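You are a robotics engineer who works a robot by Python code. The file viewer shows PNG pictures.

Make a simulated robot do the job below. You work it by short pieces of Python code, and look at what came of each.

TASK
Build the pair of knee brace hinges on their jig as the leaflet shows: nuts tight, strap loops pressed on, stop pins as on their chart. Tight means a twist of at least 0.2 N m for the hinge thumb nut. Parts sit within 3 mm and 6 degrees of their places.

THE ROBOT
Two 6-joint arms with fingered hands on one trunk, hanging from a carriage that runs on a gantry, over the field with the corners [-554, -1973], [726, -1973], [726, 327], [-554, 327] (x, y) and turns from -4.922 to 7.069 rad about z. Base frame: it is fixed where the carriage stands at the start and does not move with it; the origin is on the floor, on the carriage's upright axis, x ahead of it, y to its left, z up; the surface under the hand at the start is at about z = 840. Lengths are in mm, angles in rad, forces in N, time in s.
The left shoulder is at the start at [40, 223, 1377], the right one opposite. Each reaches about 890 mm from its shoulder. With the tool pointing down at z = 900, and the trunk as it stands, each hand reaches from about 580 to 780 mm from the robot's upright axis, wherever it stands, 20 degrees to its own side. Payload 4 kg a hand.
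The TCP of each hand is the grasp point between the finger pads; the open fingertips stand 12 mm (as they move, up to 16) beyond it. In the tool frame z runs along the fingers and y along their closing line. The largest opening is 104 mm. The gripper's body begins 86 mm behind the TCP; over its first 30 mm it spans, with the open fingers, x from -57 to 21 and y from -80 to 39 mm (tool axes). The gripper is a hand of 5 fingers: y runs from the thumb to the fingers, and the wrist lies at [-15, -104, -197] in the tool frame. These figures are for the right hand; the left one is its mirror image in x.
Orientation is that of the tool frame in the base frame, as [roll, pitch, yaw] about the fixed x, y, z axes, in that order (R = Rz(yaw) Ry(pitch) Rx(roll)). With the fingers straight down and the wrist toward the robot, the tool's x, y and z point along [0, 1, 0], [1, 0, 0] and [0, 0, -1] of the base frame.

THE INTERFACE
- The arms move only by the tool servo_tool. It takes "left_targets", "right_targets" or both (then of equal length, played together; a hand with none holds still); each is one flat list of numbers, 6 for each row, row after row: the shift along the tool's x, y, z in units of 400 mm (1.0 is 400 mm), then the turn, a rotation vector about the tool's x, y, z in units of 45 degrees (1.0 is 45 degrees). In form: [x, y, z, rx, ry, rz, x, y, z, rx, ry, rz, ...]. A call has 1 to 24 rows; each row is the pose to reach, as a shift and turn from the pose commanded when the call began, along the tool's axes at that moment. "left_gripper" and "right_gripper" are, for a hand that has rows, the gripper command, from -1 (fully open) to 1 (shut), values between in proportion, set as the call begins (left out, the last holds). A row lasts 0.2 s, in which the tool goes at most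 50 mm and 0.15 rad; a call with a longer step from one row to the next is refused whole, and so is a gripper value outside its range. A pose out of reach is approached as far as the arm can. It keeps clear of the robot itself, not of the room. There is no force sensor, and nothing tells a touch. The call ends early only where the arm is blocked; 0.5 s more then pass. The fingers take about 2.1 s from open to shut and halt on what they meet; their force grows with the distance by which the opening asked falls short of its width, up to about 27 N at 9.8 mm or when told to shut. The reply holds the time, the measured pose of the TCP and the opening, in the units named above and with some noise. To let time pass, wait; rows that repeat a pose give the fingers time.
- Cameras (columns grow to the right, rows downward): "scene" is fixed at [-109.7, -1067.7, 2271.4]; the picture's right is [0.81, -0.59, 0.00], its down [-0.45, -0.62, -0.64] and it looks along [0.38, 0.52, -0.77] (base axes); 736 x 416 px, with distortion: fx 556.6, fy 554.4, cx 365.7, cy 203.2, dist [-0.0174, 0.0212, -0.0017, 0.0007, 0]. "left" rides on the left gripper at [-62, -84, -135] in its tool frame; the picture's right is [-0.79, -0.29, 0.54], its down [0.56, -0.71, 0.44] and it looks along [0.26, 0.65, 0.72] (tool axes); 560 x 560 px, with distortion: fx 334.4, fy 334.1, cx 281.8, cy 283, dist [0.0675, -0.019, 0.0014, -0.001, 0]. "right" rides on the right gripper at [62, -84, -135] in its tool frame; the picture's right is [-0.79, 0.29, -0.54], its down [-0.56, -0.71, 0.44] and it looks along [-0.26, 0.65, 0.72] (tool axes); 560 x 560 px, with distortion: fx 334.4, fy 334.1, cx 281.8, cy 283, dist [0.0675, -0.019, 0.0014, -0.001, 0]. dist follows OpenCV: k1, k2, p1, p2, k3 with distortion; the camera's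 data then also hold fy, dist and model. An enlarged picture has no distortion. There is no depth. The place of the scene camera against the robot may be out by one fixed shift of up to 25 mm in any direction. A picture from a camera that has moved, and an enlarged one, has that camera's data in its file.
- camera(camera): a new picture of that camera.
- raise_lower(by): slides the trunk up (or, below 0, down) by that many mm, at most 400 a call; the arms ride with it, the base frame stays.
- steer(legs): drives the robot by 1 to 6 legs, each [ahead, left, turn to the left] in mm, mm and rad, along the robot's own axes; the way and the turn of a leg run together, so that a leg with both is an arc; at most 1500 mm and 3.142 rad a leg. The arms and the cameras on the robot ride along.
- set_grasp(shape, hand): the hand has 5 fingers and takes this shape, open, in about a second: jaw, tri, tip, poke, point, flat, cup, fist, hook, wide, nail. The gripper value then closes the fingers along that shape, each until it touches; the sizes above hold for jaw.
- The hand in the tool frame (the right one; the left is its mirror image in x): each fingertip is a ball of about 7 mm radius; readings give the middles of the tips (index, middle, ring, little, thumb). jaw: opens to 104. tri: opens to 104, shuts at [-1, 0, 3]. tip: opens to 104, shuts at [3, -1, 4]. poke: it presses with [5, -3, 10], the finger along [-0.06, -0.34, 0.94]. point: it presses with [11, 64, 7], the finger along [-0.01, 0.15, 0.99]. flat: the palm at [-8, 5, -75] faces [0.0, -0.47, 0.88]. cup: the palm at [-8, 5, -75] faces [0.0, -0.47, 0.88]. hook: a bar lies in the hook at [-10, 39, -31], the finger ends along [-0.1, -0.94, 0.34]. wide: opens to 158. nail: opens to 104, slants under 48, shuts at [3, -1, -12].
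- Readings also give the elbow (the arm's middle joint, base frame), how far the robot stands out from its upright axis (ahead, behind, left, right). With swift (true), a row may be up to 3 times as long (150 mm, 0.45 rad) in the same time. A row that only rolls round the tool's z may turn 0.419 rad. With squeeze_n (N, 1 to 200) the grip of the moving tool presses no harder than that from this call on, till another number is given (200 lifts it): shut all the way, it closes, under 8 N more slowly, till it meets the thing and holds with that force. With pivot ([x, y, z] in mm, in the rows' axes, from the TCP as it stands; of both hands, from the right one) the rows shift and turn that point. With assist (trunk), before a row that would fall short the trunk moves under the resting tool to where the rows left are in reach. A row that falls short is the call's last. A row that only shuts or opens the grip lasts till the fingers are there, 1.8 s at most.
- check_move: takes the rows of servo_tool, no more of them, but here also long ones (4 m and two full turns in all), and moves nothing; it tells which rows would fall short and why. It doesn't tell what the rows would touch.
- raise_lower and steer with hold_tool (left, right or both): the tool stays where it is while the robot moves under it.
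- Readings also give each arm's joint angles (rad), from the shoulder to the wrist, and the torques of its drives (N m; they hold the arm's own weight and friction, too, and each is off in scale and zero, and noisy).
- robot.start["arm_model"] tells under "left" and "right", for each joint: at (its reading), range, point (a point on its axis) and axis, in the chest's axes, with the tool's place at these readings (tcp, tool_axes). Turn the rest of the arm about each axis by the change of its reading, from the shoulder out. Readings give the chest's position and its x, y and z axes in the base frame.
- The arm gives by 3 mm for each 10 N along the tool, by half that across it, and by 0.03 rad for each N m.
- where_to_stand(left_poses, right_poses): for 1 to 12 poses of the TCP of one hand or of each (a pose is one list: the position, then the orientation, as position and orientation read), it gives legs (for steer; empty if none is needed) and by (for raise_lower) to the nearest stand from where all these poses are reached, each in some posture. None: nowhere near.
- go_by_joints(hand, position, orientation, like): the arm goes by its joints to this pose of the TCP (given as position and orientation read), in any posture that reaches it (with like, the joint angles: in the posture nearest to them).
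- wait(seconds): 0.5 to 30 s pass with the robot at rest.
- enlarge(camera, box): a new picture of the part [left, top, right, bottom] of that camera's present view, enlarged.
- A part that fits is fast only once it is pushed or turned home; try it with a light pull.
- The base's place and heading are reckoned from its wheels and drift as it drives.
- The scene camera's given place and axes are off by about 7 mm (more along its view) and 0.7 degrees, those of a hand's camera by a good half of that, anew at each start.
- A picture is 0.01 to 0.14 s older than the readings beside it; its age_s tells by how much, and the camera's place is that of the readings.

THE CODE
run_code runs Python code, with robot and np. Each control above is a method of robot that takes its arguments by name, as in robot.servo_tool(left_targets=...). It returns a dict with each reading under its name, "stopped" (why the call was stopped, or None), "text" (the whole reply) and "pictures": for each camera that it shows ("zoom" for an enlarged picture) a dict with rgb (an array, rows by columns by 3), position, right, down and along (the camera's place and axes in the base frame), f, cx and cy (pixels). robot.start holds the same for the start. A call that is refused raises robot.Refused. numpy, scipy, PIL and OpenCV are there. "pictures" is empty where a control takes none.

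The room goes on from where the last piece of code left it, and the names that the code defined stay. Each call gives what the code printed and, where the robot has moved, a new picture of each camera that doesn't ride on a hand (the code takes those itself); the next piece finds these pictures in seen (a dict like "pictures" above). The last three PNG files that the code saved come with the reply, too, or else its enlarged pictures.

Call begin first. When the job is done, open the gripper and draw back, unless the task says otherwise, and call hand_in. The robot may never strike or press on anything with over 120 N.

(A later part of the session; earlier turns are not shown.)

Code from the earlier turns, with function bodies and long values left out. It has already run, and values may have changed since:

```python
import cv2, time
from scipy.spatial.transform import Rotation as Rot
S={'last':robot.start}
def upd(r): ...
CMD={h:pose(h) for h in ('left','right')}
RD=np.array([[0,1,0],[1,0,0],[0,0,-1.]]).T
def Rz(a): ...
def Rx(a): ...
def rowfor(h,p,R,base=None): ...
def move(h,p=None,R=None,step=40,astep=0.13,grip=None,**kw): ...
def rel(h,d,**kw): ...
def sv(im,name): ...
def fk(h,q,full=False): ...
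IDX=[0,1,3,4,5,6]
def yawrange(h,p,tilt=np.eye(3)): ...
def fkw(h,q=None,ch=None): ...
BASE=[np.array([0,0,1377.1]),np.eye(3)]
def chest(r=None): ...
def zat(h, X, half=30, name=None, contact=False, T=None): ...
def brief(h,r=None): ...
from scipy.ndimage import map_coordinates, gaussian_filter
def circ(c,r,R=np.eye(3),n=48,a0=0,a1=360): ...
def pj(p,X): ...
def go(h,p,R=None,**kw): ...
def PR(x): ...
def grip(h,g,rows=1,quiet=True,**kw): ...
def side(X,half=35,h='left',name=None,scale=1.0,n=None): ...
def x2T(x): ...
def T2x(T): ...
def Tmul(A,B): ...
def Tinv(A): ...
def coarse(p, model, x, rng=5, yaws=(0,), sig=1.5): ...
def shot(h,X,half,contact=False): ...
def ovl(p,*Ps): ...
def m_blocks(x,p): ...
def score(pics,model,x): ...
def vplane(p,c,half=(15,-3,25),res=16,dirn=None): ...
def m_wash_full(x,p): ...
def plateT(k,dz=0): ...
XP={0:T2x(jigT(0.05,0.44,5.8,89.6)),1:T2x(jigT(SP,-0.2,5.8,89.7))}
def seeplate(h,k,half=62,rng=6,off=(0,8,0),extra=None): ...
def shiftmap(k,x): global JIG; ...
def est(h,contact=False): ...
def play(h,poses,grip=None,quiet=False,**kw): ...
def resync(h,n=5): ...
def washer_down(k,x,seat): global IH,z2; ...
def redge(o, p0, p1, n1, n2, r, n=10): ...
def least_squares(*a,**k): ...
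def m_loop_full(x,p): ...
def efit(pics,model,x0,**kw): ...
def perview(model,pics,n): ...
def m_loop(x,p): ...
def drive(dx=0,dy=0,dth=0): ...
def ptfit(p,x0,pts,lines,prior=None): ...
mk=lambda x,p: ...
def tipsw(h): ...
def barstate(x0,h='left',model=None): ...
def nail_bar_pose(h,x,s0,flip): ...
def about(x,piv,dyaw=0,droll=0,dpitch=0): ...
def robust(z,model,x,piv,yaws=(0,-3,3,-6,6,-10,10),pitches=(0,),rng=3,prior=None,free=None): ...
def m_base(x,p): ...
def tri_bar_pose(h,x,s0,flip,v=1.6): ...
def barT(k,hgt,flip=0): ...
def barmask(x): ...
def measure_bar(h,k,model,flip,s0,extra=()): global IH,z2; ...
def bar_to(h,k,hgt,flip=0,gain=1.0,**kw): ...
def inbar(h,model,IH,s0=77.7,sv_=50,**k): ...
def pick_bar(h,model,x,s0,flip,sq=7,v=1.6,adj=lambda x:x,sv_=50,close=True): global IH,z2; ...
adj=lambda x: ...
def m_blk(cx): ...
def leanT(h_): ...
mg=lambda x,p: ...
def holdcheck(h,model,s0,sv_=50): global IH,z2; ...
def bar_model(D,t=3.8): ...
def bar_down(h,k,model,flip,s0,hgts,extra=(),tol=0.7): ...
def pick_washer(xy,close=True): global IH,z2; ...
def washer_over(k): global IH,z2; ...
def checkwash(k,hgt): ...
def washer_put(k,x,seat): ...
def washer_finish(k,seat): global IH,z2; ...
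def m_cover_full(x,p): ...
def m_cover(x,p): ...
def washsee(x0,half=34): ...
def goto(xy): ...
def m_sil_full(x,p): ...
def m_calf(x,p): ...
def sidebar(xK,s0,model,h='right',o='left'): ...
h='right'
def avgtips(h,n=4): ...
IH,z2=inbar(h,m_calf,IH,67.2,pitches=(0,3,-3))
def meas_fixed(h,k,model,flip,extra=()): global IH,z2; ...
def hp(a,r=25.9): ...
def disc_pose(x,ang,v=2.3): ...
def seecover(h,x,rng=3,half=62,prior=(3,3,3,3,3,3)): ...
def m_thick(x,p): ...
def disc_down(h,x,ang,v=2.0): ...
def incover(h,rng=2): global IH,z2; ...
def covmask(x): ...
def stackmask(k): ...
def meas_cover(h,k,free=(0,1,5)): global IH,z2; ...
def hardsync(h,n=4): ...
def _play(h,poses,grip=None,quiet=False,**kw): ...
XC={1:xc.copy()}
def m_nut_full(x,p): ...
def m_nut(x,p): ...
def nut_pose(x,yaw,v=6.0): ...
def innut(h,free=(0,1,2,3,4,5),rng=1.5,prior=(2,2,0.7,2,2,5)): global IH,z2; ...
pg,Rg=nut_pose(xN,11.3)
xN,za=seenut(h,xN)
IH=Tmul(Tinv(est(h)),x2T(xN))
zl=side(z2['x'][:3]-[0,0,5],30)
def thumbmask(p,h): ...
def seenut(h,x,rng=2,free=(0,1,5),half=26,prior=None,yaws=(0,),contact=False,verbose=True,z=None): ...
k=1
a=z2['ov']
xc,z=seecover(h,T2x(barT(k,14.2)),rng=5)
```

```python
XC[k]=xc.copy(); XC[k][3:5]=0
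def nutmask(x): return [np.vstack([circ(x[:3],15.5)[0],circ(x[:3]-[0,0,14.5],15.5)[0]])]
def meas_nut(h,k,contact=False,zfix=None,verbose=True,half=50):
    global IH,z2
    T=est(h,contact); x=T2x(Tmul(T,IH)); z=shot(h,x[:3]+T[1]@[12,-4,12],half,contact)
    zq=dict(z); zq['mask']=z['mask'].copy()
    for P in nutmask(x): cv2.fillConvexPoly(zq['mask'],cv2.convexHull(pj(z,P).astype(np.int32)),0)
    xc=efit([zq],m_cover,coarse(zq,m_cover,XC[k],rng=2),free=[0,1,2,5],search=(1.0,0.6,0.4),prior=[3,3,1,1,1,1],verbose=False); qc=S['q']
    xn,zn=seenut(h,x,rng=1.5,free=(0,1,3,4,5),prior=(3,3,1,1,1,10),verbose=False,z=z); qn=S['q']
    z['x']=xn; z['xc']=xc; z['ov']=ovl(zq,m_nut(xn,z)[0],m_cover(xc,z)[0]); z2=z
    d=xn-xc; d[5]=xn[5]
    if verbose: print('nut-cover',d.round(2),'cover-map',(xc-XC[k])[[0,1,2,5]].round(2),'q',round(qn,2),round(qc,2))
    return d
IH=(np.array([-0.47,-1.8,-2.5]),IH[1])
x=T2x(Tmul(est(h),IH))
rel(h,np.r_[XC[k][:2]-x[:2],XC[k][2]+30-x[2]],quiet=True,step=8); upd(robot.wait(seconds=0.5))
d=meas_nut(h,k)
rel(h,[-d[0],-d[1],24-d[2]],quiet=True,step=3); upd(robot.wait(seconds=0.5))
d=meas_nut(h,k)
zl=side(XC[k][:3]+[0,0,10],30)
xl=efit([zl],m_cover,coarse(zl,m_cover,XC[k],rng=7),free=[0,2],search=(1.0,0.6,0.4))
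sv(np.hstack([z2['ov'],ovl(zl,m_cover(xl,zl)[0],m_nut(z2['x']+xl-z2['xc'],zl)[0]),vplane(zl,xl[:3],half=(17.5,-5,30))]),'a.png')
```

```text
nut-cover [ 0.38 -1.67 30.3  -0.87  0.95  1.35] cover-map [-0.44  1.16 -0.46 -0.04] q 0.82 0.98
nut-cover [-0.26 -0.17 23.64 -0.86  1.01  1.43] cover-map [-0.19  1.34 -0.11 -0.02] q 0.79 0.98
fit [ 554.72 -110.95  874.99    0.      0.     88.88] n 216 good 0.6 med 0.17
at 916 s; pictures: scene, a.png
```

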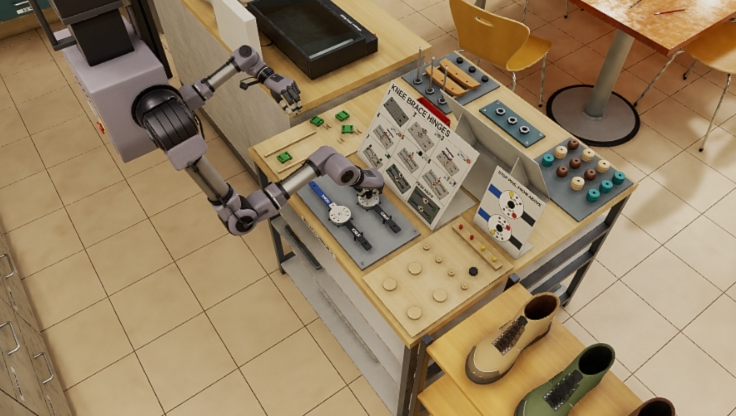

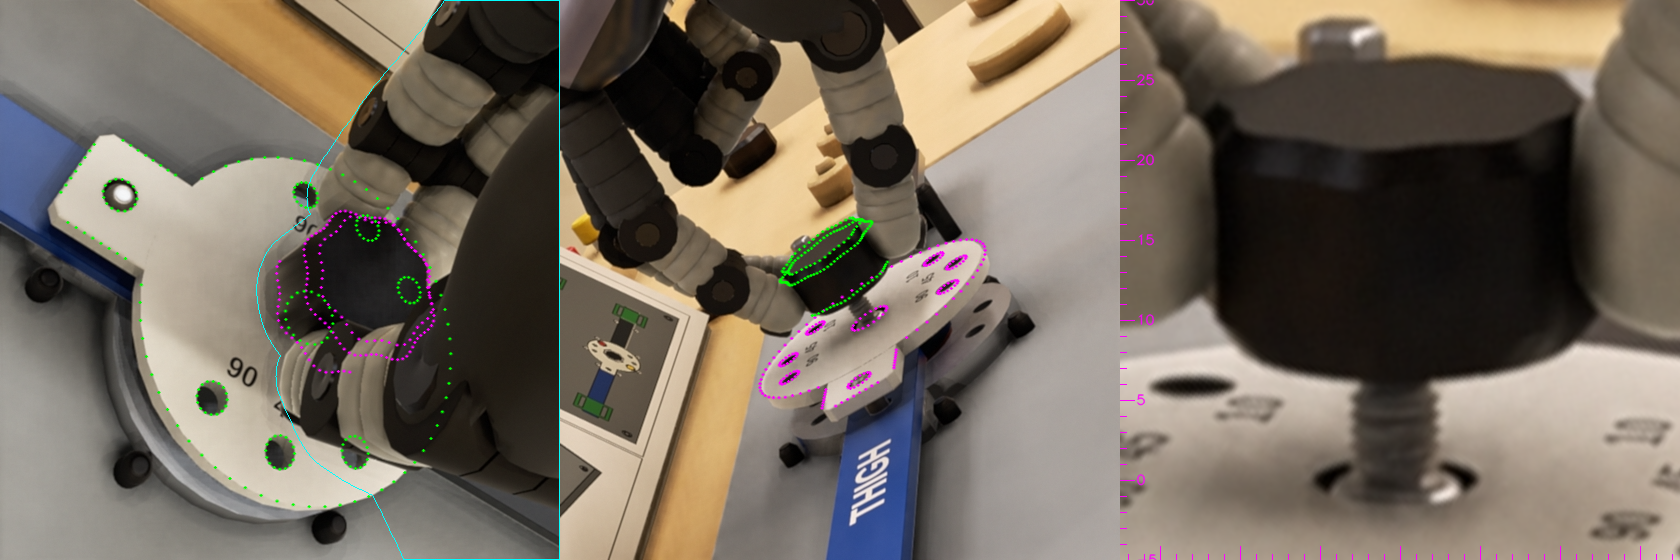

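```python
XL=xl.copy()
def sideview(lo=-5,hi=30):
    zl=zat('left',XC[k][:3]+[0,0,10],30); return vplane(zl,XL[:3],half=(17.5,lo,hi))
ims=[]
rel(h,[0.2,0.15,-1.6],quiet=True)
for i in range(3):
    rel(h,[0,0,-1.1],quiet=True); upd(robot.wait(seconds=0.5)); d=meas_nut(h,k); brief(h); ims.append(sideview())
sv(np.hstack(ims),'a.png')
```

```text
nut-cover [-0.33 -0.24 21.39 -0.85  1.04  1.44] cover-map [ 0.08  1.45 -0.47 -0.  ] q 0.8 0.98
right t 917.5 cmd [ 558.9 -120.9  893.6] fk-cmd [-1.  -1.6 -1.2] [-0.4 -0.4  0.2] w 15.0  
nut-cover [ 0.3   0.47 19.96 -1.17  0.97  1.68] cover-map [-0.39  0.84  0.02 -0.08] q 0.75 0.98
right t 918.4 cmd [ 558.9 -120.9  892.5] fk-cmd [ 0.1 -1.  -0.2] [-0.5 -0.5  0.2] w 15.0  
nut-cover [ 0.25 -0.23 19.08 -0.96  0.64  1.04] cover-map [-0.64  1.72 -0.38  0.08] q 0.8 0.96
right t 919.5 cmd [ 558.9 -120.9  891.4] fk-cmd [-0.3 -1.  -1.4] [-0.4 -0.4  0.2] w 14.6
at 919 s; pictures: scene, a.png
```

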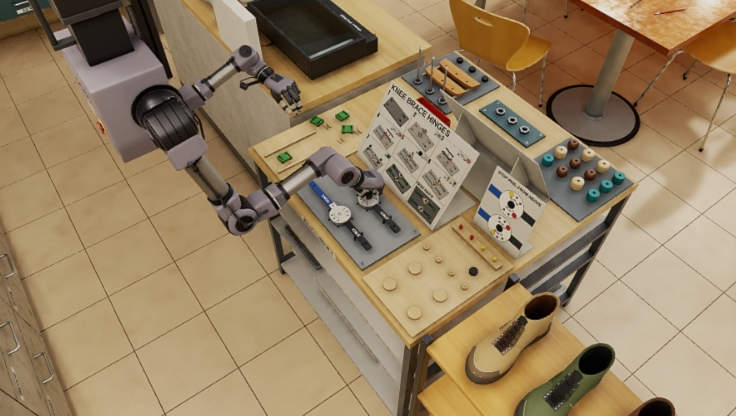

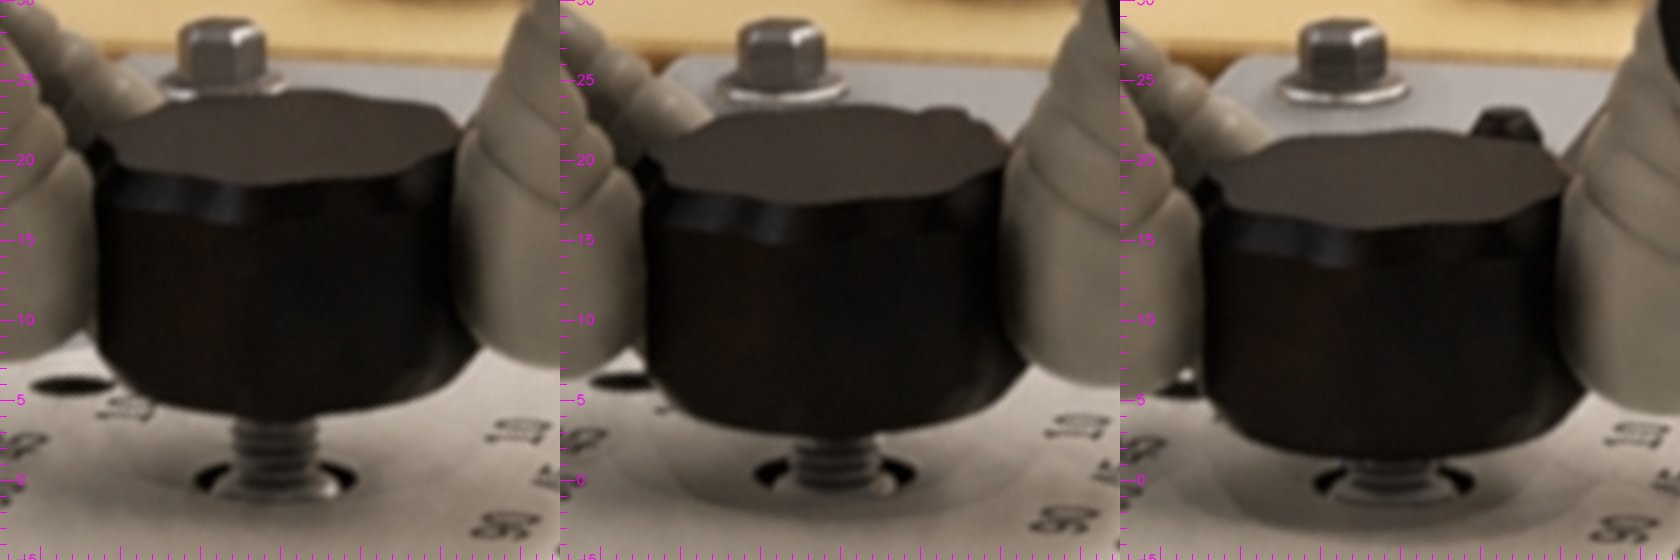

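```python
ims=[]
for i in range(3):
    rel(h,[0,0,-0.8],quiet=True); upd(robot.wait(seconds=0.5)); d=meas_nut(h,k); brief(h); ims.append(sideview())
sv(np.hstack(ims),'a.png')
```

```text
nut-cover [ 0.35 -0.66 17.93  0.36  0.53  0.97] cover-map [-0.73  2.04 -0.03  0.06] q 0.8 0.96
right t 920.3 cmd [ 558.9 -120.9  890.6] fk-cmd [ 0.  -1.2 -1.4] [-0.4 -0.4  0.2] w 14.6  
nut-cover [ 0.54 -0.75 17.68  0.49  0.59  1.16] cover-map [-0.74  1.9  -0.56  0.08] q 0.85 0.97
right t 921.3 cmd [ 558.9 -120.9  889.8] fk-cmd [-0.6 -1.7 -1.2] [-0.6 -0.4  0.2] w 14.6  
nut-cover [ 0.69 -0.82 17.48  0.45  0.47  1.15] cover-map [-0.85  2.08 -1.03  0.07] q 0.85 0.97
right t 922.1 cmd [ 558.9 -120.9  889. ] fk-cmd [ 0.1 -1.4 -0.4] [-0.4 -0.4  0.2] w 14.6
at 922 s; pictures: scene, a.png
```

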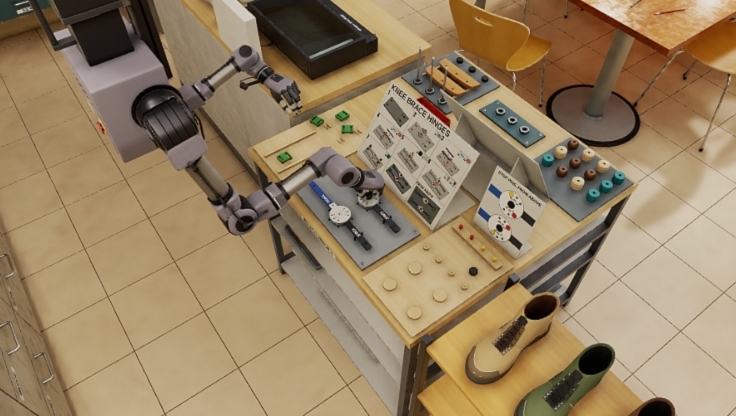

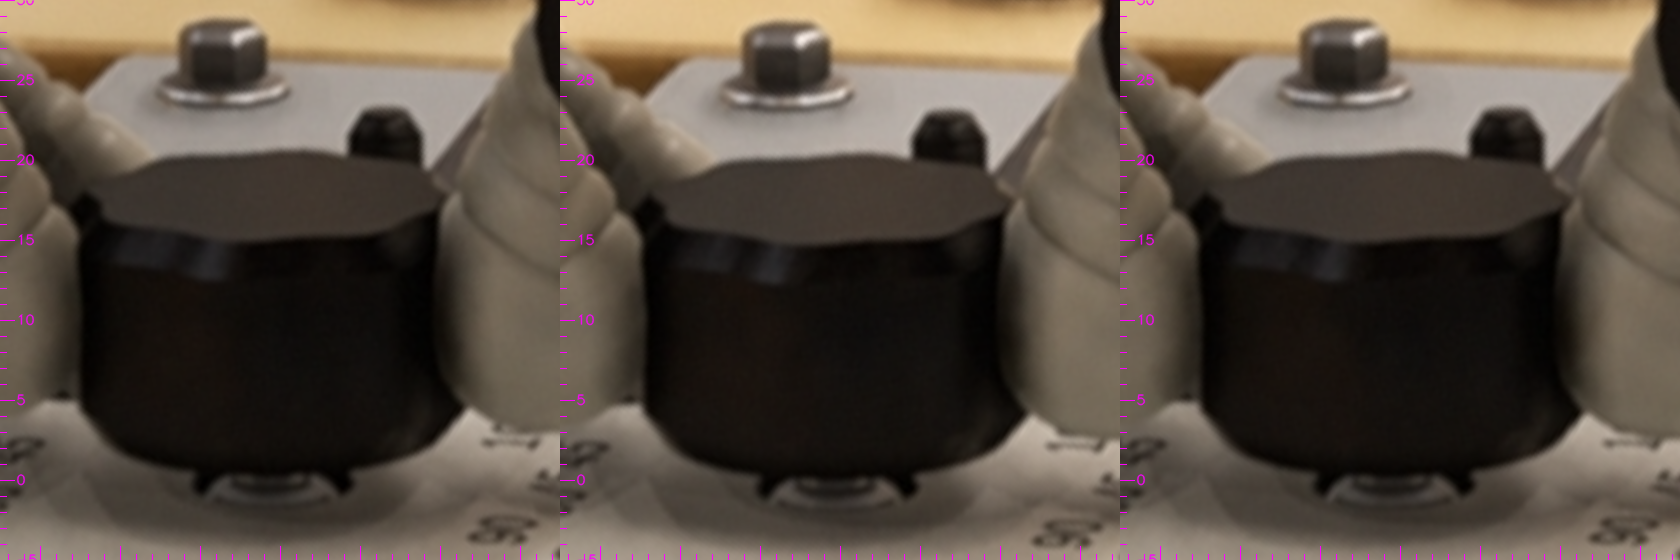

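```python
def yawof(h): 
    M=CMD[h][1]@RD.T; return float(np.degrees(np.arctan2(M[1,0],M[0,0])))
def arc(h,deg,dz=0,piv=None,astep=8):
    p0,R0=CMD[h]; P=p0+R0@IH[0] if piv is None else np.array(piv,float); n=int(np.ceil(abs(deg)/astep))
    return [(P+Rz(deg*i/n)@(p0-P)+[0,0,dz*i/n],Rz(deg*i/n)@R0) for i in range(1,n+1)]
def arcok(h,ps):
    rows=[]
    for a,b in ps[:24]: rows+=rowfor(h,a,b)
    return robot.check_move(**{h+'_targets':[float(v) for v in rows]})['text']
def twist(h,deg,dz=0,piv=None,astep=8,**kw):
    ps=arc(h,deg,dz,piv,astep); tx=arcok(h,ps)
    if not tx.startswith('every'): raise RuntimeError(tx[:400])
    play(h,ps,quiet=True,**kw); upd(robot.wait(seconds=0.5))
print(arcok(h,arc(h,-140))[:200]); print(arcok(h,arc(h,110))[:200])
ims=[]
for i in range(2):
    twist(h,-40,-0.12); IH=Tmul(Tinv(est(h)),x2T(T2x(Tmul(est(h),IH)))); d=meas_nut(h,k); brief(h); ims+= [z2['ov']]
sv(np.hstack(ims+[sideview()]),'a.png'); print(yawof(h))
```

```text
every row is in reach
right fingertips at the last pose, as now bent (base frame): [[548.0, -138.0, 884.0], [538.0, -124.0, 884.0], [541.0, -98.0, 952.0], [533.0, -84.0, 957.0], [570.0, -110.0, 883.0]
every row is in reach
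right fingertips at the last pose, as now bent (base frame): [[543.0, -108.0, 884.0], [560.0, -104.0, 884.0], [582.0, -115.0, 953.0], [598.0, -112.0, 958.0], [562.0, -138.0, 883.
nut-cover [  0.97  -0.95  17.93   2.69   0.42 -40.77] cover-map [-0.5   1.9  -1.6  -0.12] q 0.5 0.9
right t 924.0 cmd [ 558.8 -122.2  888.8] fk-cmd [ 0.2 -0.8 -0.3] [-0.5 -0.8  0.5] w 14.5  
nut-cover [ -0.15  -0.91  17.62  -0.88   0.56 -74.95] cover-map [-0.45  2.25 -1.4   0.  ] q 0.69 0.95
right t 925.8 cmd [ 557.9 -123.1  888.7] fk-cmd [-0.1 -1.  -0.3] [-0.7 -0.5  0.4] w 14.5  
-80.00000000000001
at 926 s; pictures: scene, a.png
```

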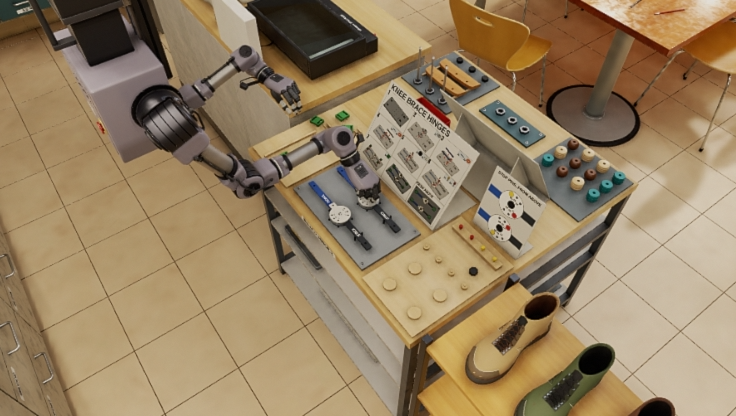

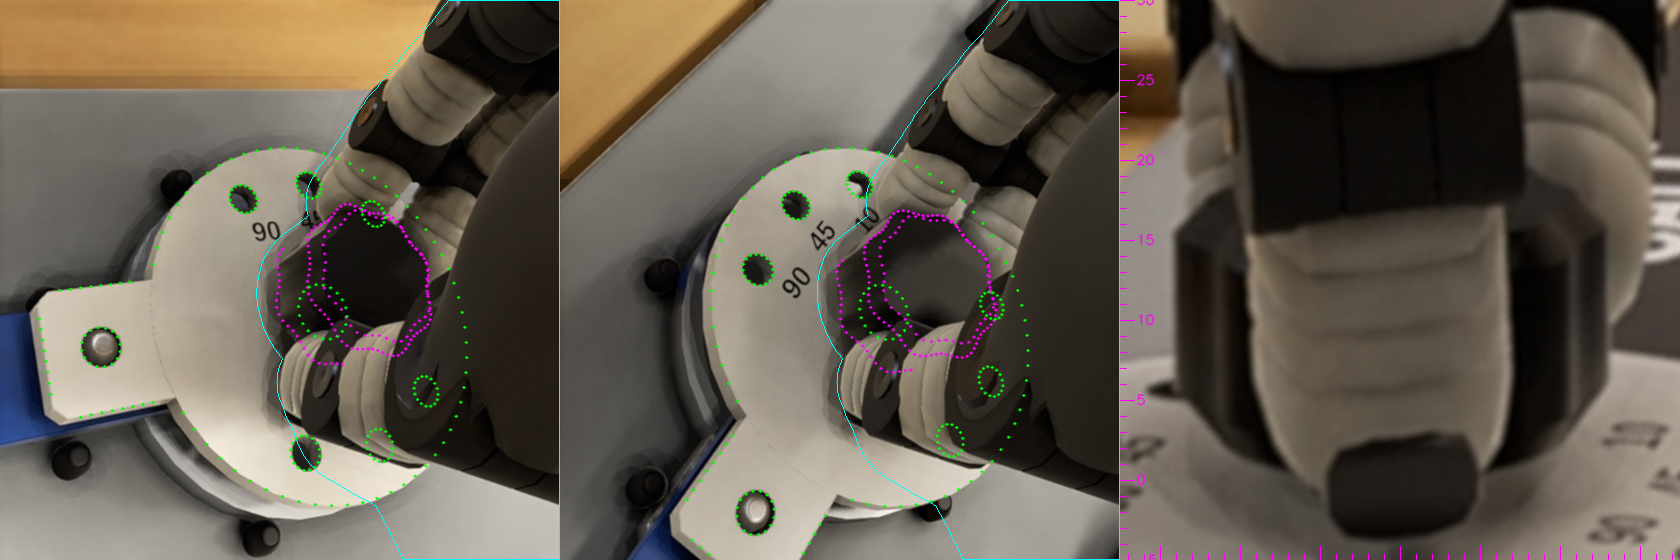

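```python
twist(h,-45,-0.15); brief(h)
rel(h,[0,0,1.0],quiet=True); grip(h,0.25)
twist(h,125); brief(h)
a=sideview()
xn,z=seenut(h,np.r_[XC[k][:2]+[-0.5,1.5],XC[k][2]+16.5,0,0,-120],free=(0,1,2,5),yaws=(-15,-7,0,7,15,22))
sv(np.hstack([z['ov'],a]),'a.png')
```

```text
right t 927.9 cmd [ 556.4 -123.2  888.6] fk-cmd [-1.2 -1.7 -0.2] [-0.8 -0.4  0.5] w 14.5  
right t 934.9 cmd [ 558.9 -120.9  889.6] fk-cmd [-0.4 -1.7 -0.9] [-0.5 -0.5  0.1] w 39.8  
fit [ 557.71 -122.91  890.93    0.      0.   -119.59] n 117 good 0.88 med 0.034
at 935 s; pictures: scene, a.png
```

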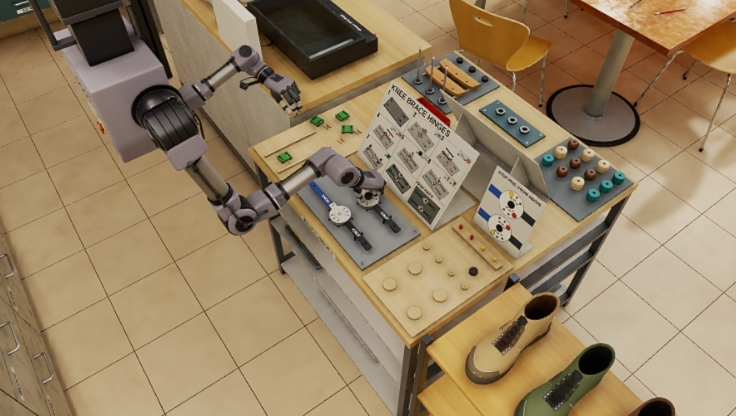

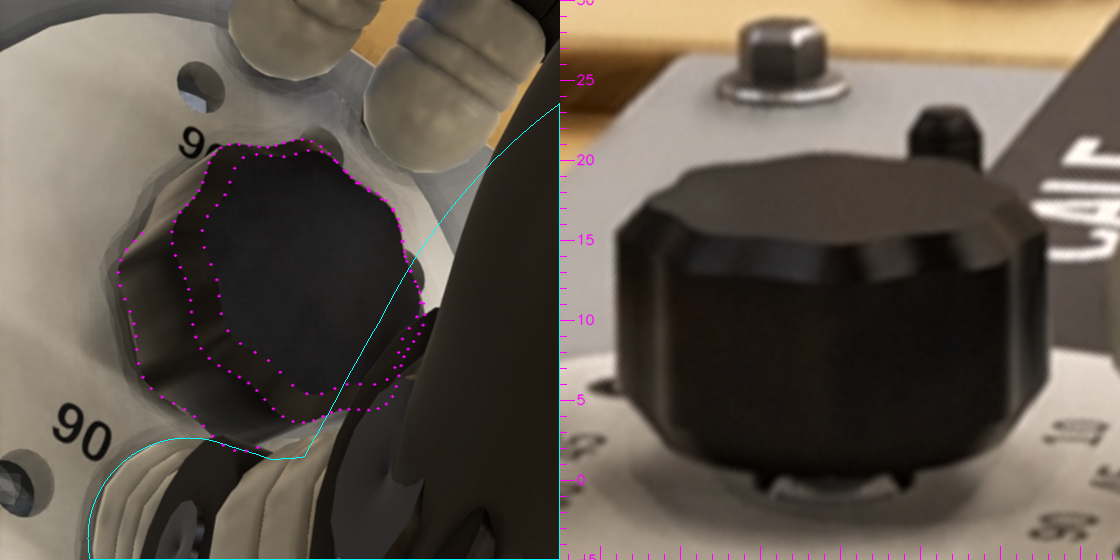

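```python
def nut_top(im,hi=30):
    g=gaussian_filter(im.astype(np.float32).sum(2),1.5); out=[]
    for c in range(200,330,6):
        col=g[int((hi-23.5)*16):int((hi-14)*16),c]; d=col[:-2]-col[2:]; j=d.argmax(); out.append(23.5-(j+1)/16)
    return float(np.mean(out))
print(nut_top(a))
NP=np.r_[(CMD[h][0]+CMD[h][1]@IH[0])]   # pivot in the command frame
def stroke(h,y0,deg,sq=10,pitch=1.25,press=0.7):
    twist(h,y0-yawof(h),astep=8.4); grip(h,1.0,squeeze_n=sq); rel(h,[0,0,-press],quiet=True)
    twist(h,deg,deg/360*pitch,astep=8.4); brief(h)
    rel(h,[0,0,press],quiet=True); grip(h,0.25)
def nutlook(h,yaw=0):
    twist(h,yaw-yawof(h),astep=8.4); a=sideview()
    x0=np.r_[(est(h)[0]+est(h)[1]@IH[0])-[0,0,0.5],0,0,0]
    xn,z=seenut(h,x0,free=(0,1,2,5),yaws=(-15,-7,0,7,15,22),verbose=False)
    zq=shot(h,x0[:3]+est(h)[1]@[12,-4,12],50)
    for P in nutmask(xn): cv2.fillConvexPoly(zq['mask'],cv2.convexHull(pj(zq,P).astype(np.int32)),0)
    xc=efit([zq],m_cover,coarse(zq,m_cover,XC[k],rng=2),free=[0,1,2,5],search=(1.0,0.6,0.4),prior=[3,3,1,1,1,1],verbose=False)
    print('side top',round(nut_top(a),2),'nut-cover',(xn-xc)[:3].round(2),'phase',round(xn[5]%45,1),'cover yaw',xc[5].round(2),'nut-pivot',(xn-x0)[:3].round(2))
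    return xn[5]%45,a,z
ph=15.4; ims=[]
for i in range(2):
    stroke(h,ph+45,-180); ph,a,z=nutlook(h); ims.append(a)
sv(np.hstack([z['ov']]+ims),'a.png')
```

```text
20.335227272727273
right t 946.3 cmd [ 556.6 -123.2  888.2] fk-cmd [-0.1 -1.5  0.3] [-0.7 -0.5  0.3] w 15.8  
side top 19.66 nut-cover [ 1.16 -0.42 15.94] phase 19.2 cover yaw 88.77 nut-pivot [ 1.7  -0.85  0.05]
right t 963.6 cmd [ 556.7 -123.2  887.6] fk-cmd [ 0.2 -2.4  0.2] [-0.8 -0.6  0.2] w 14.9  
side top 19.54 nut-cover [ 0.83 -1.   15.37] phase 20.9 cover yaw 89.17 nut-pivot [ 1.06 -2.39 -0.46]
at 970 s; pictures: scene, a.png
```

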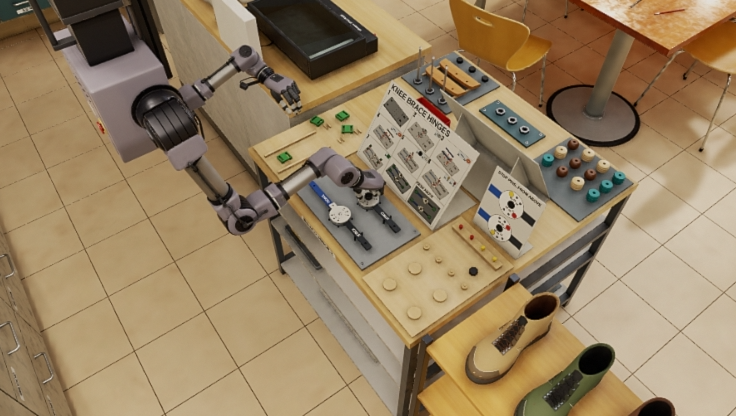

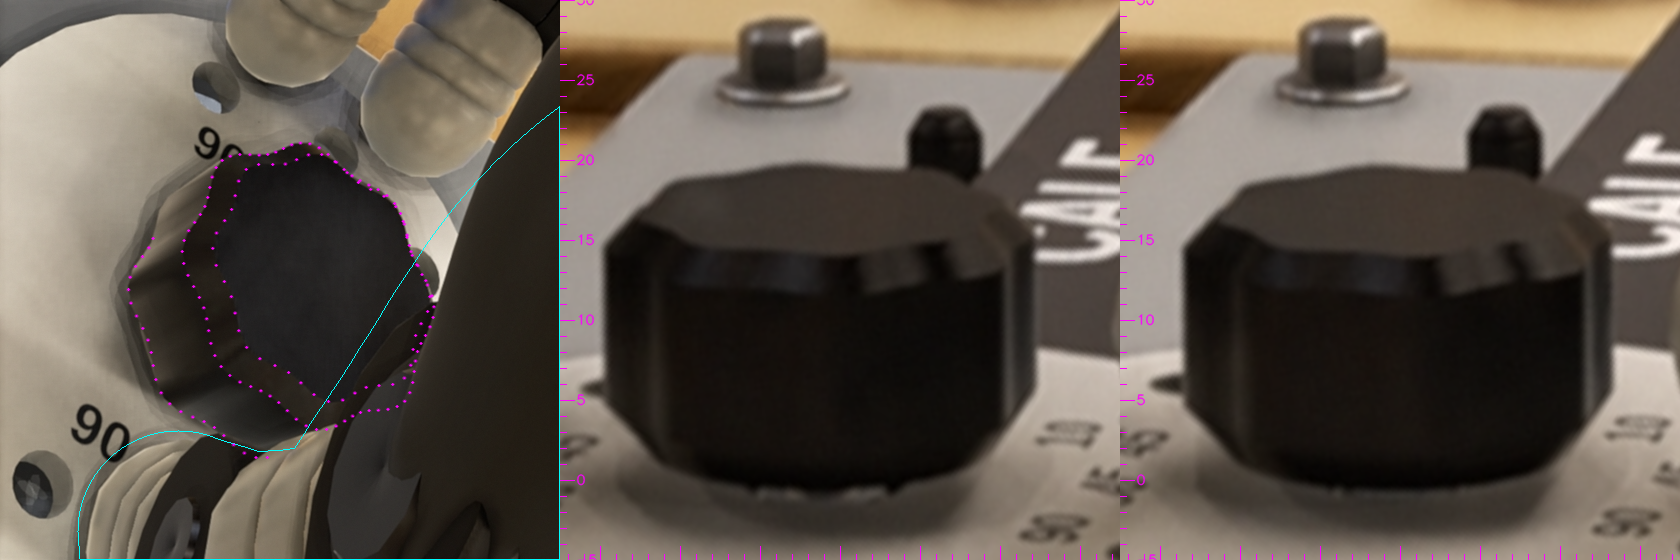

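```python
rel(h,[0.4,-1.0,0],quiet=True); ims=[]
for i in range(3):
    stroke(h,ph+45,-180,pitch=1.1); ph,a,z=nutlook(h); ims.append(a)
sv(np.hstack(ims),'a.png')
```

```text
right t 982.9 cmd [ 557.1 -124.3  887.1] fk-cmd [-0.6 -1.2 -0.6] [-0.5 -0.4  0.1] w 16.8  
side top 19.25 nut-cover [ 0.77 -1.13 15.19] phase 26.3 cover yaw 89.65 nut-pivot [ 1.26 -1.93 -0.32]
right t 1000.5 cmd [ 557.3 -124.3  886.5] fk-cmd [ 0.2 -1.8  0.2] [-0.7 -0.7  0.3] w 16.4  
side top 18.4 nut-cover [ 0.44 -0.35 14.66] phase 28.7 cover yaw 90.11 nut-pivot [ 0.16 -0.31 -0.22]
right t 1019.2 cmd [ 557.4 -124.3  886. ] fk-cmd [-0.6 -0.5 -0.1] [-0.7 -0.5  0.2] w 16.5  
side top 18.28 nut-cover [ 1.21 -0.83 13.18] phase 31.9 cover yaw 89.87 nut-pivot [ 1.   -1.93  0.  ]
at 1028 s; pictures: scene, a.png
```

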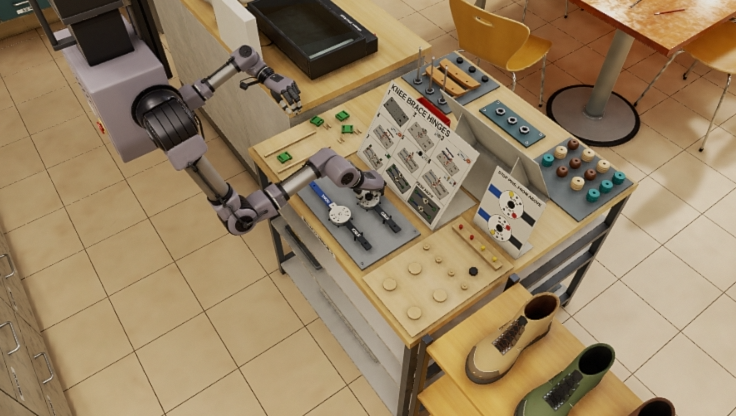

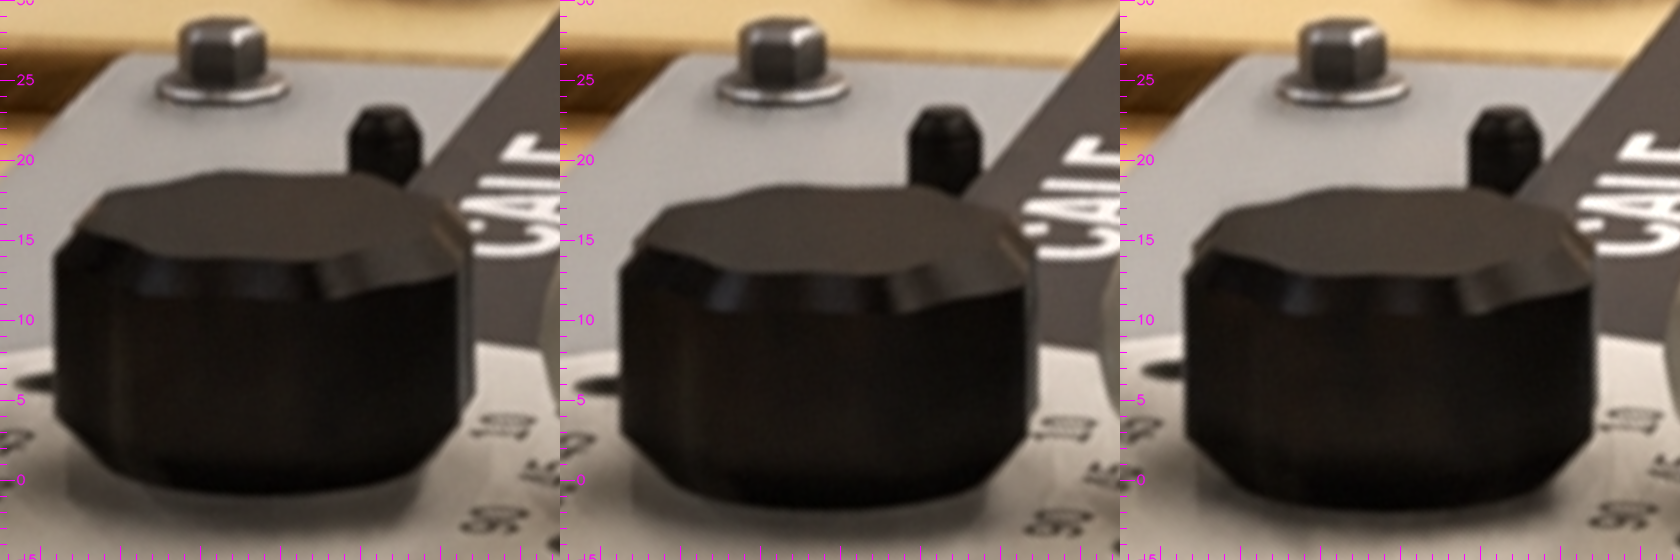

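```python
print([k_ for k_ in S['last'].keys()])
L=[]
for i in range(8):
    r=upd(robot.wait(seconds=0.5)); L.append(r['right_torques'] if 'right_torques' in r else r[[k_ for k_ in r if 'torq' in k_ and 'right' in k_][0]])
print(np.mean(L,0).round(3),np.std(L,0).round(3)); print(IDX)
```

```text
['stopped', 'text', 'time', 'left_position', 'left_orientation', 'left_width', 'left_shape', 'left_fingertips', 'left_joint angles', 'left_joint torques', 'left_elbow', 'right_position', 'right_orientation', 'right_width', 'right_shape', 'right_fingertips', 'right_joint angles', 'right_joint torques', 'right_elbow', 'trunk travel left (down, up)', 'robot x, y, heading', 'stands out', 'chest position', 'chest axes', 'pictures']
[10.564  4.732 -1.79   7.622 -1.083  0.692  0.172] [0.281 0.185 0.207 0.137 0.025 0.019 0.02 ]
[0, 1, 3, 4, 5, 6]
at 1032 s; pictures: scene
```

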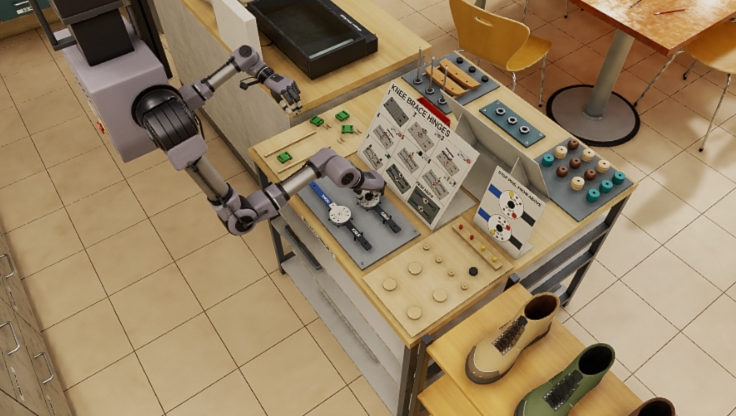

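```python
def torq(h,n=4):
    L=[]
    for i in range(n): r=upd(robot.wait(seconds=0.5)); L.append(np.r_[r[h+'_joint torques'],Rot.from_matrix(fkw(h)[1]@CMD[h][1].T).as_rotvec()[2]])
    return np.mean(L,0)
def wrench(h,dt,P):
    _,_,pts,axs=fk(h,S['last'][h+'_joint angles'],True); c,Rc=chest()
    J=np.array([np.r_[np.cross(Rc@axs[i],(P-(c+Rc@pts[i]))/1000),Rc@axs[i]] for i in IDX])
    return np.linalg.solve(J,dt[IDX])
YS=list(range(75,-106,-15))
def baseline(h):
    twist(h,YS[0]+8-yawof(h),astep=8.4); B={}
    for y in YS: twist(h,y-yawof(h)); B[y]=torq(h)
    return B
def tstroke(h,B,sq=10,ys=YS,pitch=1.0,stop=0.16,press=0.4):
    twist(h,ys[0]-yawof(h),astep=8.4); grip(h,1.0,squeeze_n=sq); rel(h,[0,0,-press],quiet=True)
    x0=T2x(Tmul(est(h),IH)); x0[3:5]=0
    xn,z=seenut(h,x0,free=(0,1,5),yaws=(-15,-7,0,7,15,22),verbose=False); p0=xn[5]; out=[]
    for y in ys[1:]:
        dy=y-yawof(h); twist(h,dy,dy/360*pitch); t=torq(h); W=wrench(h,t-B[y],CMD[h][0]+CMD[h][1]@IH[0]-[0,0,6])
        x0=T2x(Tmul(est(h),IH)); x0[3:5]=0; x0[5]=xn[5]+dy/2
        xn,z=seenut(h,x0,free=(0,1,5),yaws=(-9,-6,-3,0,3,6,9),verbose=False)
        print(y,'F',W[:3].round(1),'M',W[3:].round(2),'defl',round(np.degrees(t[7]-B[y][7]),2),'nut turned',round(xn[5]-p0,1),'lag',round(xn[5]-p0-(y-ys[0]),1),'q',round(S['q'],2),'w',S['last'][h+'_width'])
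        out.append((y,W,xn[5]-p0))
        if xn[5]-p0-(y-ys[0])>14 or W[5]<-stop: break
    return out,z
B=baseline(h)
out,z=tstroke(h,B,stop=0.3); sv(z['ov'],'a.png')
```

```text
60 F [-1.5  0.9  0.4] M [-0.22 -0.2  -0.17] defl -0.16 nut turned -12.1 lag 2.9 q 0.79 w 17.8
45 F [-0.3 -0.2 -0.1] M [-0.02 -0.12 -0.04] defl -0.04 nut turned -27.3 lag 2.7 q 0.87 w 17.3
30 F [-0.2 -0.5  0.3] M [ 0.05 -0.07  0.02] defl 0.33 nut turned -41.5 lag 3.5 q 0.88 w 16.9
15 F [ 0.9  0.3 -0.3] M [-0.    0.14  0.01] defl 0.03 nut turned -55.7 lag 4.3 q 0.85 w 16.9
0 F [-1.3  0.8  1. ] M [0.07 0.12 0.04] defl -0.23 nut turned -71.1 lag 3.9 q 0.86 w 18.6
-15 F [-1.   1.1 -0.4] M [-0.16  0.11 -0.12] defl -0.39 nut turned -82.3 lag 7.7 q 0.89 w 15.9
-30 F [-0.   0.6  0.9] M [ 0.15  0.1  -0.  ] defl 0.2 nut turned -95.5 lag 9.5 q 0.85 w 15.7
-45 F [-1.1  0.7  0. ] M [ 0.04 -0.02 -0.01] defl -0.16 nut turned -111.4 lag 8.6 q 0.79 w 14.3
-60 F [ 3.7  2.  -1.9] M [-0.12 -0.03 -0.01] defl -0.56 nut turned -122.2 lag 12.8 q 0.74 w 12.6
-75 F [ 3.5  1.9 -1.4] M [ 0.08 -0.23  0.13] defl -0.17 nut turned -135.9 lag 14.1 q 0.89 w 12.9
at 1121 s; pictures: scene, a.png
```

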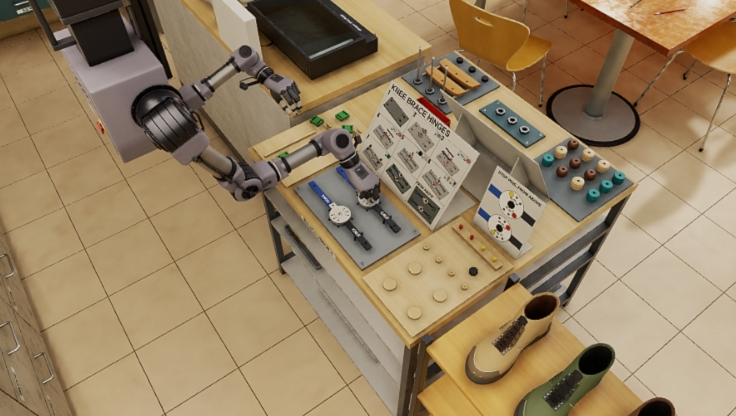

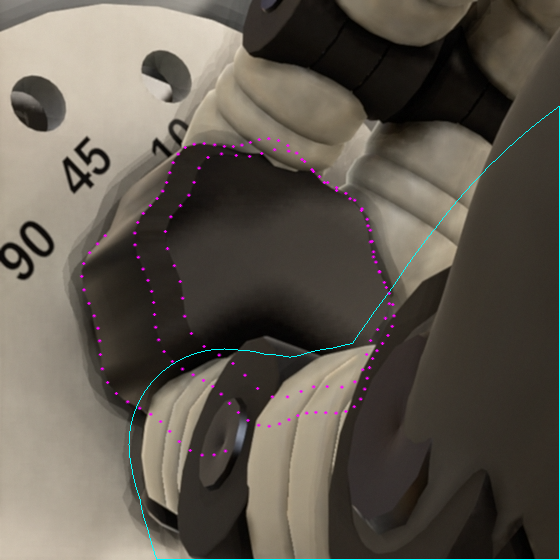

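```python
print(S['last']['right_fingertips']); brief(h)
zl=side(XC[k][:3]+[0,0,20],30); b=zl['up']
rel(h,[0,0,0.4],quiet=True); grip(h,0.25); print(S['last']['right_fingertips'])
def side_h():
    zl=zat('left',XC[k][:3]+[0,0,10],30); zq=dict(zl); zq['mask']=np.full(zl['rgb'].shape[:2],255,np.uint8)
    cv2.fillConvexPoly(zq['mask'],cv2.convexHull(pj(zl,np.vstack([circ(XL[:3]+[0,-3,0],17)[0],circ(XL[:3]+[0,0,18],17)[0],circ(XL[:3]+[-35,-15,0],12)[0],circ(XL[:3]+[35,-15,0],12)[0]])).astype(np.int32)),0)
    x=efit([zq],m_cover,XL,free=[0,1],search=(1.0,0.6,0.4),verbose=False)
    im=vplane(zl,x[:3],half=(17.5,-5,30)); print('left cover shift',(x-XL)[:2].round(2),'top',round(nut_top(im),2)); return im
ph,a,z=nutlook(h); a=side_h()
sv(np.hstack([b,a]),'a.png')
```

```text
[[6.3, 10.2, 4.3], [-9.8, 8.9, 2.4], [-27.6, -4.7, -65.7], [-43.1, -7.0, -70.1], [-1.7, -17.7, 3.4]]
right t 1120.9 cmd [ 558.4 -124.   885.8] fk-cmd [-0.9 -0.9 -0.4] [-0.5 -0.1  0. ] w 12.9  
[[7.4, 27.1, 4.4], [-9.9, 25.6, 4.2], [-25.6, -6.2, -56.6], [-42.1, -10.6, -62.6], [0.3, -29.5, 2.8]]
side top 17.41 nut-cover [ 1.35 -0.69 13.42] phase 28.9 cover yaw 90.2 nut-pivot [ 0.43  0.55 -0.55]
left cover shift [-0.26 -0.02] top 17.43
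at 1127 s; pictures: scene, a.png
```

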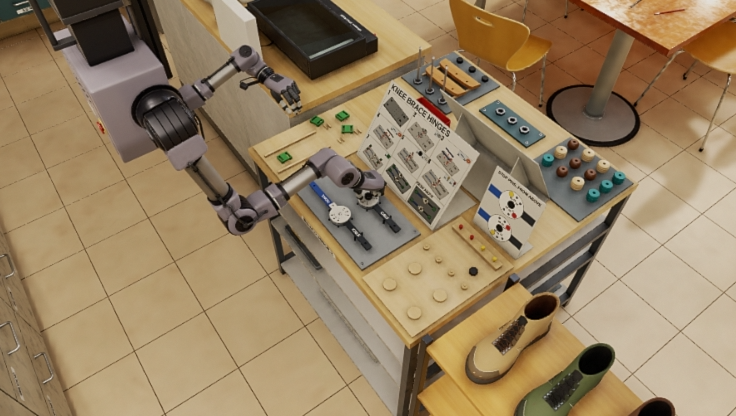

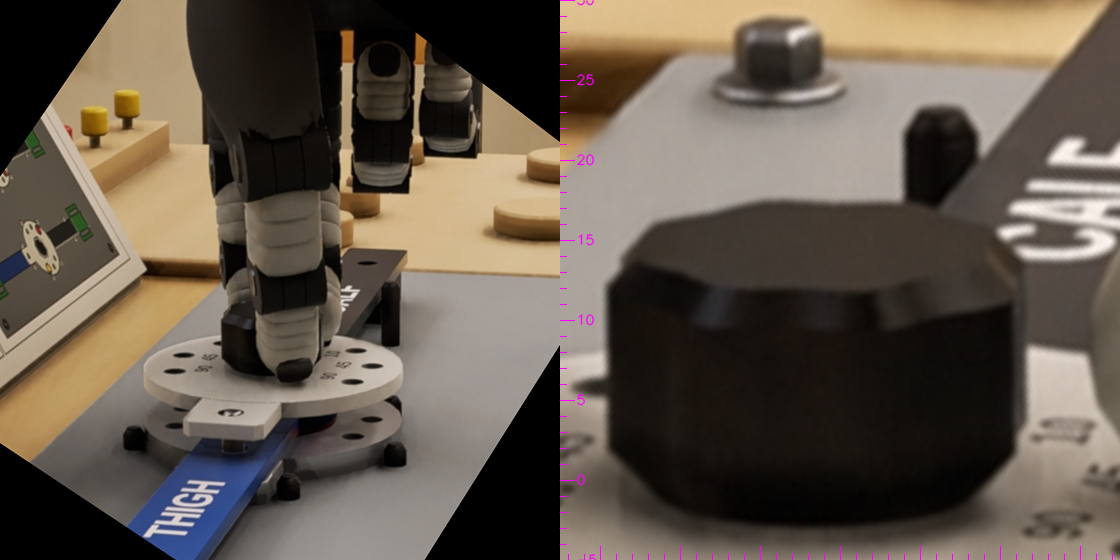

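```python
out,z=tstroke(h,B,sq=14,ys=[75,45,15,-15,-45,-75,-105],stop=0.3); print(S['last']['right_fingertips']); b=z['ov']
rel(h,[0,0,0.4],quiet=True); grip(h,0.25)
ph,a,z=nutlook(h); a=side_h()
sv(np.hstack([b,a]),'a.png')
```

```text
45 F [ 1.1  0.7 -0.3] M [0.   0.31 0.09] defl 0.03 nut turned -24.2 lag 5.8 q 0.82 w 15.2
15 F [-0.7  3.1 -0.2] M [-0.14  0.07 -0.08] defl -0.42 nut turned -47.1 lag 12.9 q 0.8 w 9.3
-15 F [ 5.1  7.  -2.6] M [-0.13 -0.01 -0.09] defl -0.16 nut turned -60.1 lag 29.9 q 0.4 w 5.6
[[6.5, 11.4, 4.4], [-10.1, 0.9, 0.6], [-27.4, -3.9, -66.6], [-42.5, -7.4, -69.5], [-1.8, -14.8, 3.4]]
side top 17.14 nut-cover [ 1.21 -0.46 13.59] phase 4.9 cover yaw 89.66 nut-pivot [-0.11  1.13 -0.32]
left cover shift [-0.18  0.65] top 17.32
at 1152 s; pictures: scene, a.png
```

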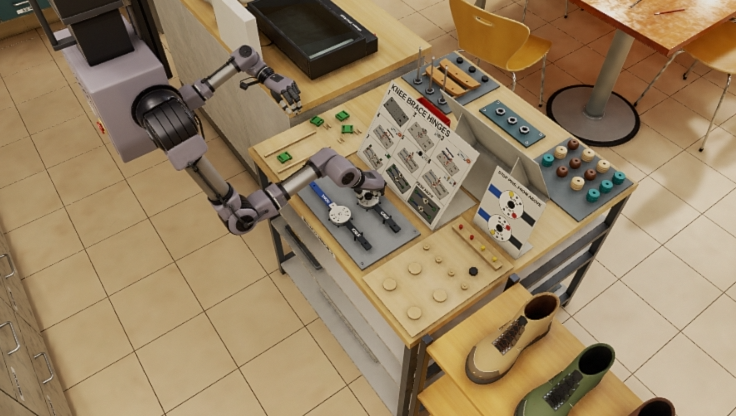

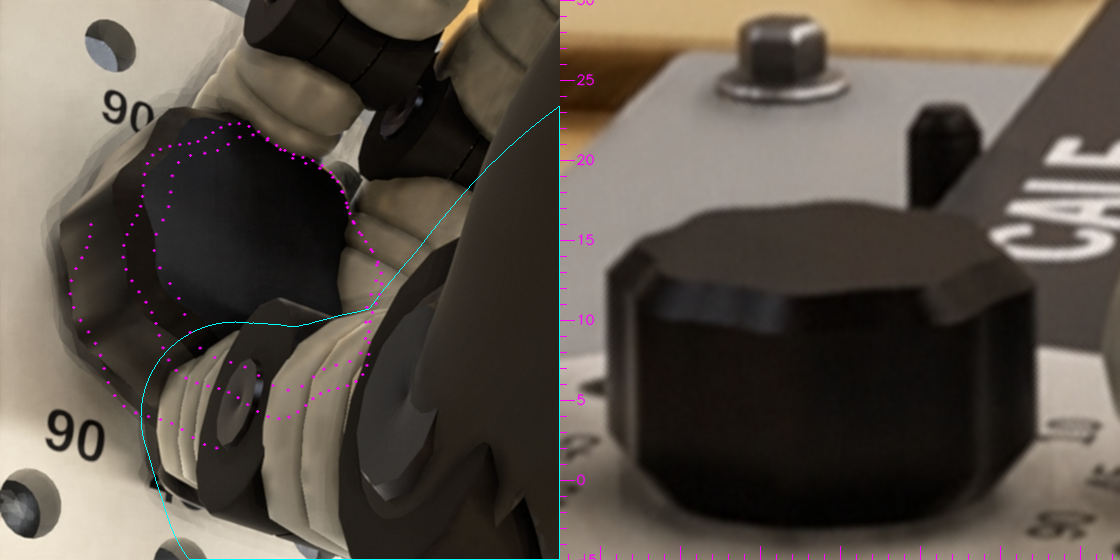

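```python
def nut_in_hand(h,yaw0,yaws=(-9,-6,-3,0,3,6,9)):
    T=est(h); x0=T2x(Tmul(T,IH)); x0[3:5]=0; x0[5]=yaw0
    xn,z=seenut(h,x0,rng=4,free=(0,1,5),yaws=yaws,verbose=False); z['inh']=T[1].T@(xn[:3]-T[0]); return xn,z
twist(h,ph+45+8-yawof(h),astep=8.4); twist(h,-8)
xn,z=nut_in_hand(h,ph); print('open',z['inh'].round(1),xn[5].round(1),S['q'])
ims=[]
for g in (0.55,0.62,0.68):
    grip(h,g,squeeze_n=200)
    for i in range(2):
        upd(robot.wait(seconds=1.0)); xn,z=nut_in_hand(h,xn[5]); print(g,'w',S['last']['right_width'],np.array(S['last']['right_fingertips'])[[0,1,4]].tolist(),z['inh'].round(1),xn[5].round(1),round(S['q'],2))
    brief(h); ims.append(z['ov'])
sv(np.hstack(ims),'a.png')
```

```text
open [ 0.7 -0.8 -2.5] 4.7 0.90625
0.55 w 21.6 [[7.1, 18.6, 4.4], [-9.9, 18.4, 4.0], [-0.1, -20.8, 3.3]] [ 0.9 -0.4 -2.5] 4.7 0.9
0.55 w 21.6 [[7.1, 18.6, 4.4], [-9.9, 18.4, 4.0], [-0.1, -20.8, 3.3]] [ 0.9 -0.4 -2.5] 4.7 0.89
right t 1162.0 cmd [ 558.3 -120.7  886. ] fk-cmd [ 0.3 -1.8 -0.5] [-0.2 -0.6  0.1] w 21.6  
0.62 w 21.7 [[6.8, 17.9, 3.8], [-10.6, 14.9, 3.4], [0.4, -18.3, 3.1]] [ 0.8 -0.1 -2.5] 4.7 0.84
0.62 w 19.4 [[6.8, 17.9, 3.8], [-10.6, 14.9, 3.4], [0.4, -18.3, 3.1]] [ 1.  -0.3 -2.5] 4.8 0.85
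right t 1167.8 cmd [ 558.3 -120.7  886. ] fk-cmd [ 0.3 -1.8 -0.5] [-0.2 -0.6  0.1] w 19.4  
0.68 w 18.8 [[7.1, 16.7, 4.2], [-10.7, 13.9, 2.1], [0.0, -19.3, 2.8]] [ 1.  -0.2 -2.5] 4.9 0.81
0.68 w 18.8 [[7.1, 16.7, 4.2], [-10.7, 13.9, 2.1], [0.0, -19.3, 2.8]] [ 1.  -0.2 -2.5] 5.0 0.81
right t 1171.9 cmd [ 558.3 -120.7  886. ] fk-cmd [ 0.3 -1.8 -0.5] [-0.2 -0.6  0.1] w 18.8
at 1172 s; pictures: scene, a.png
```

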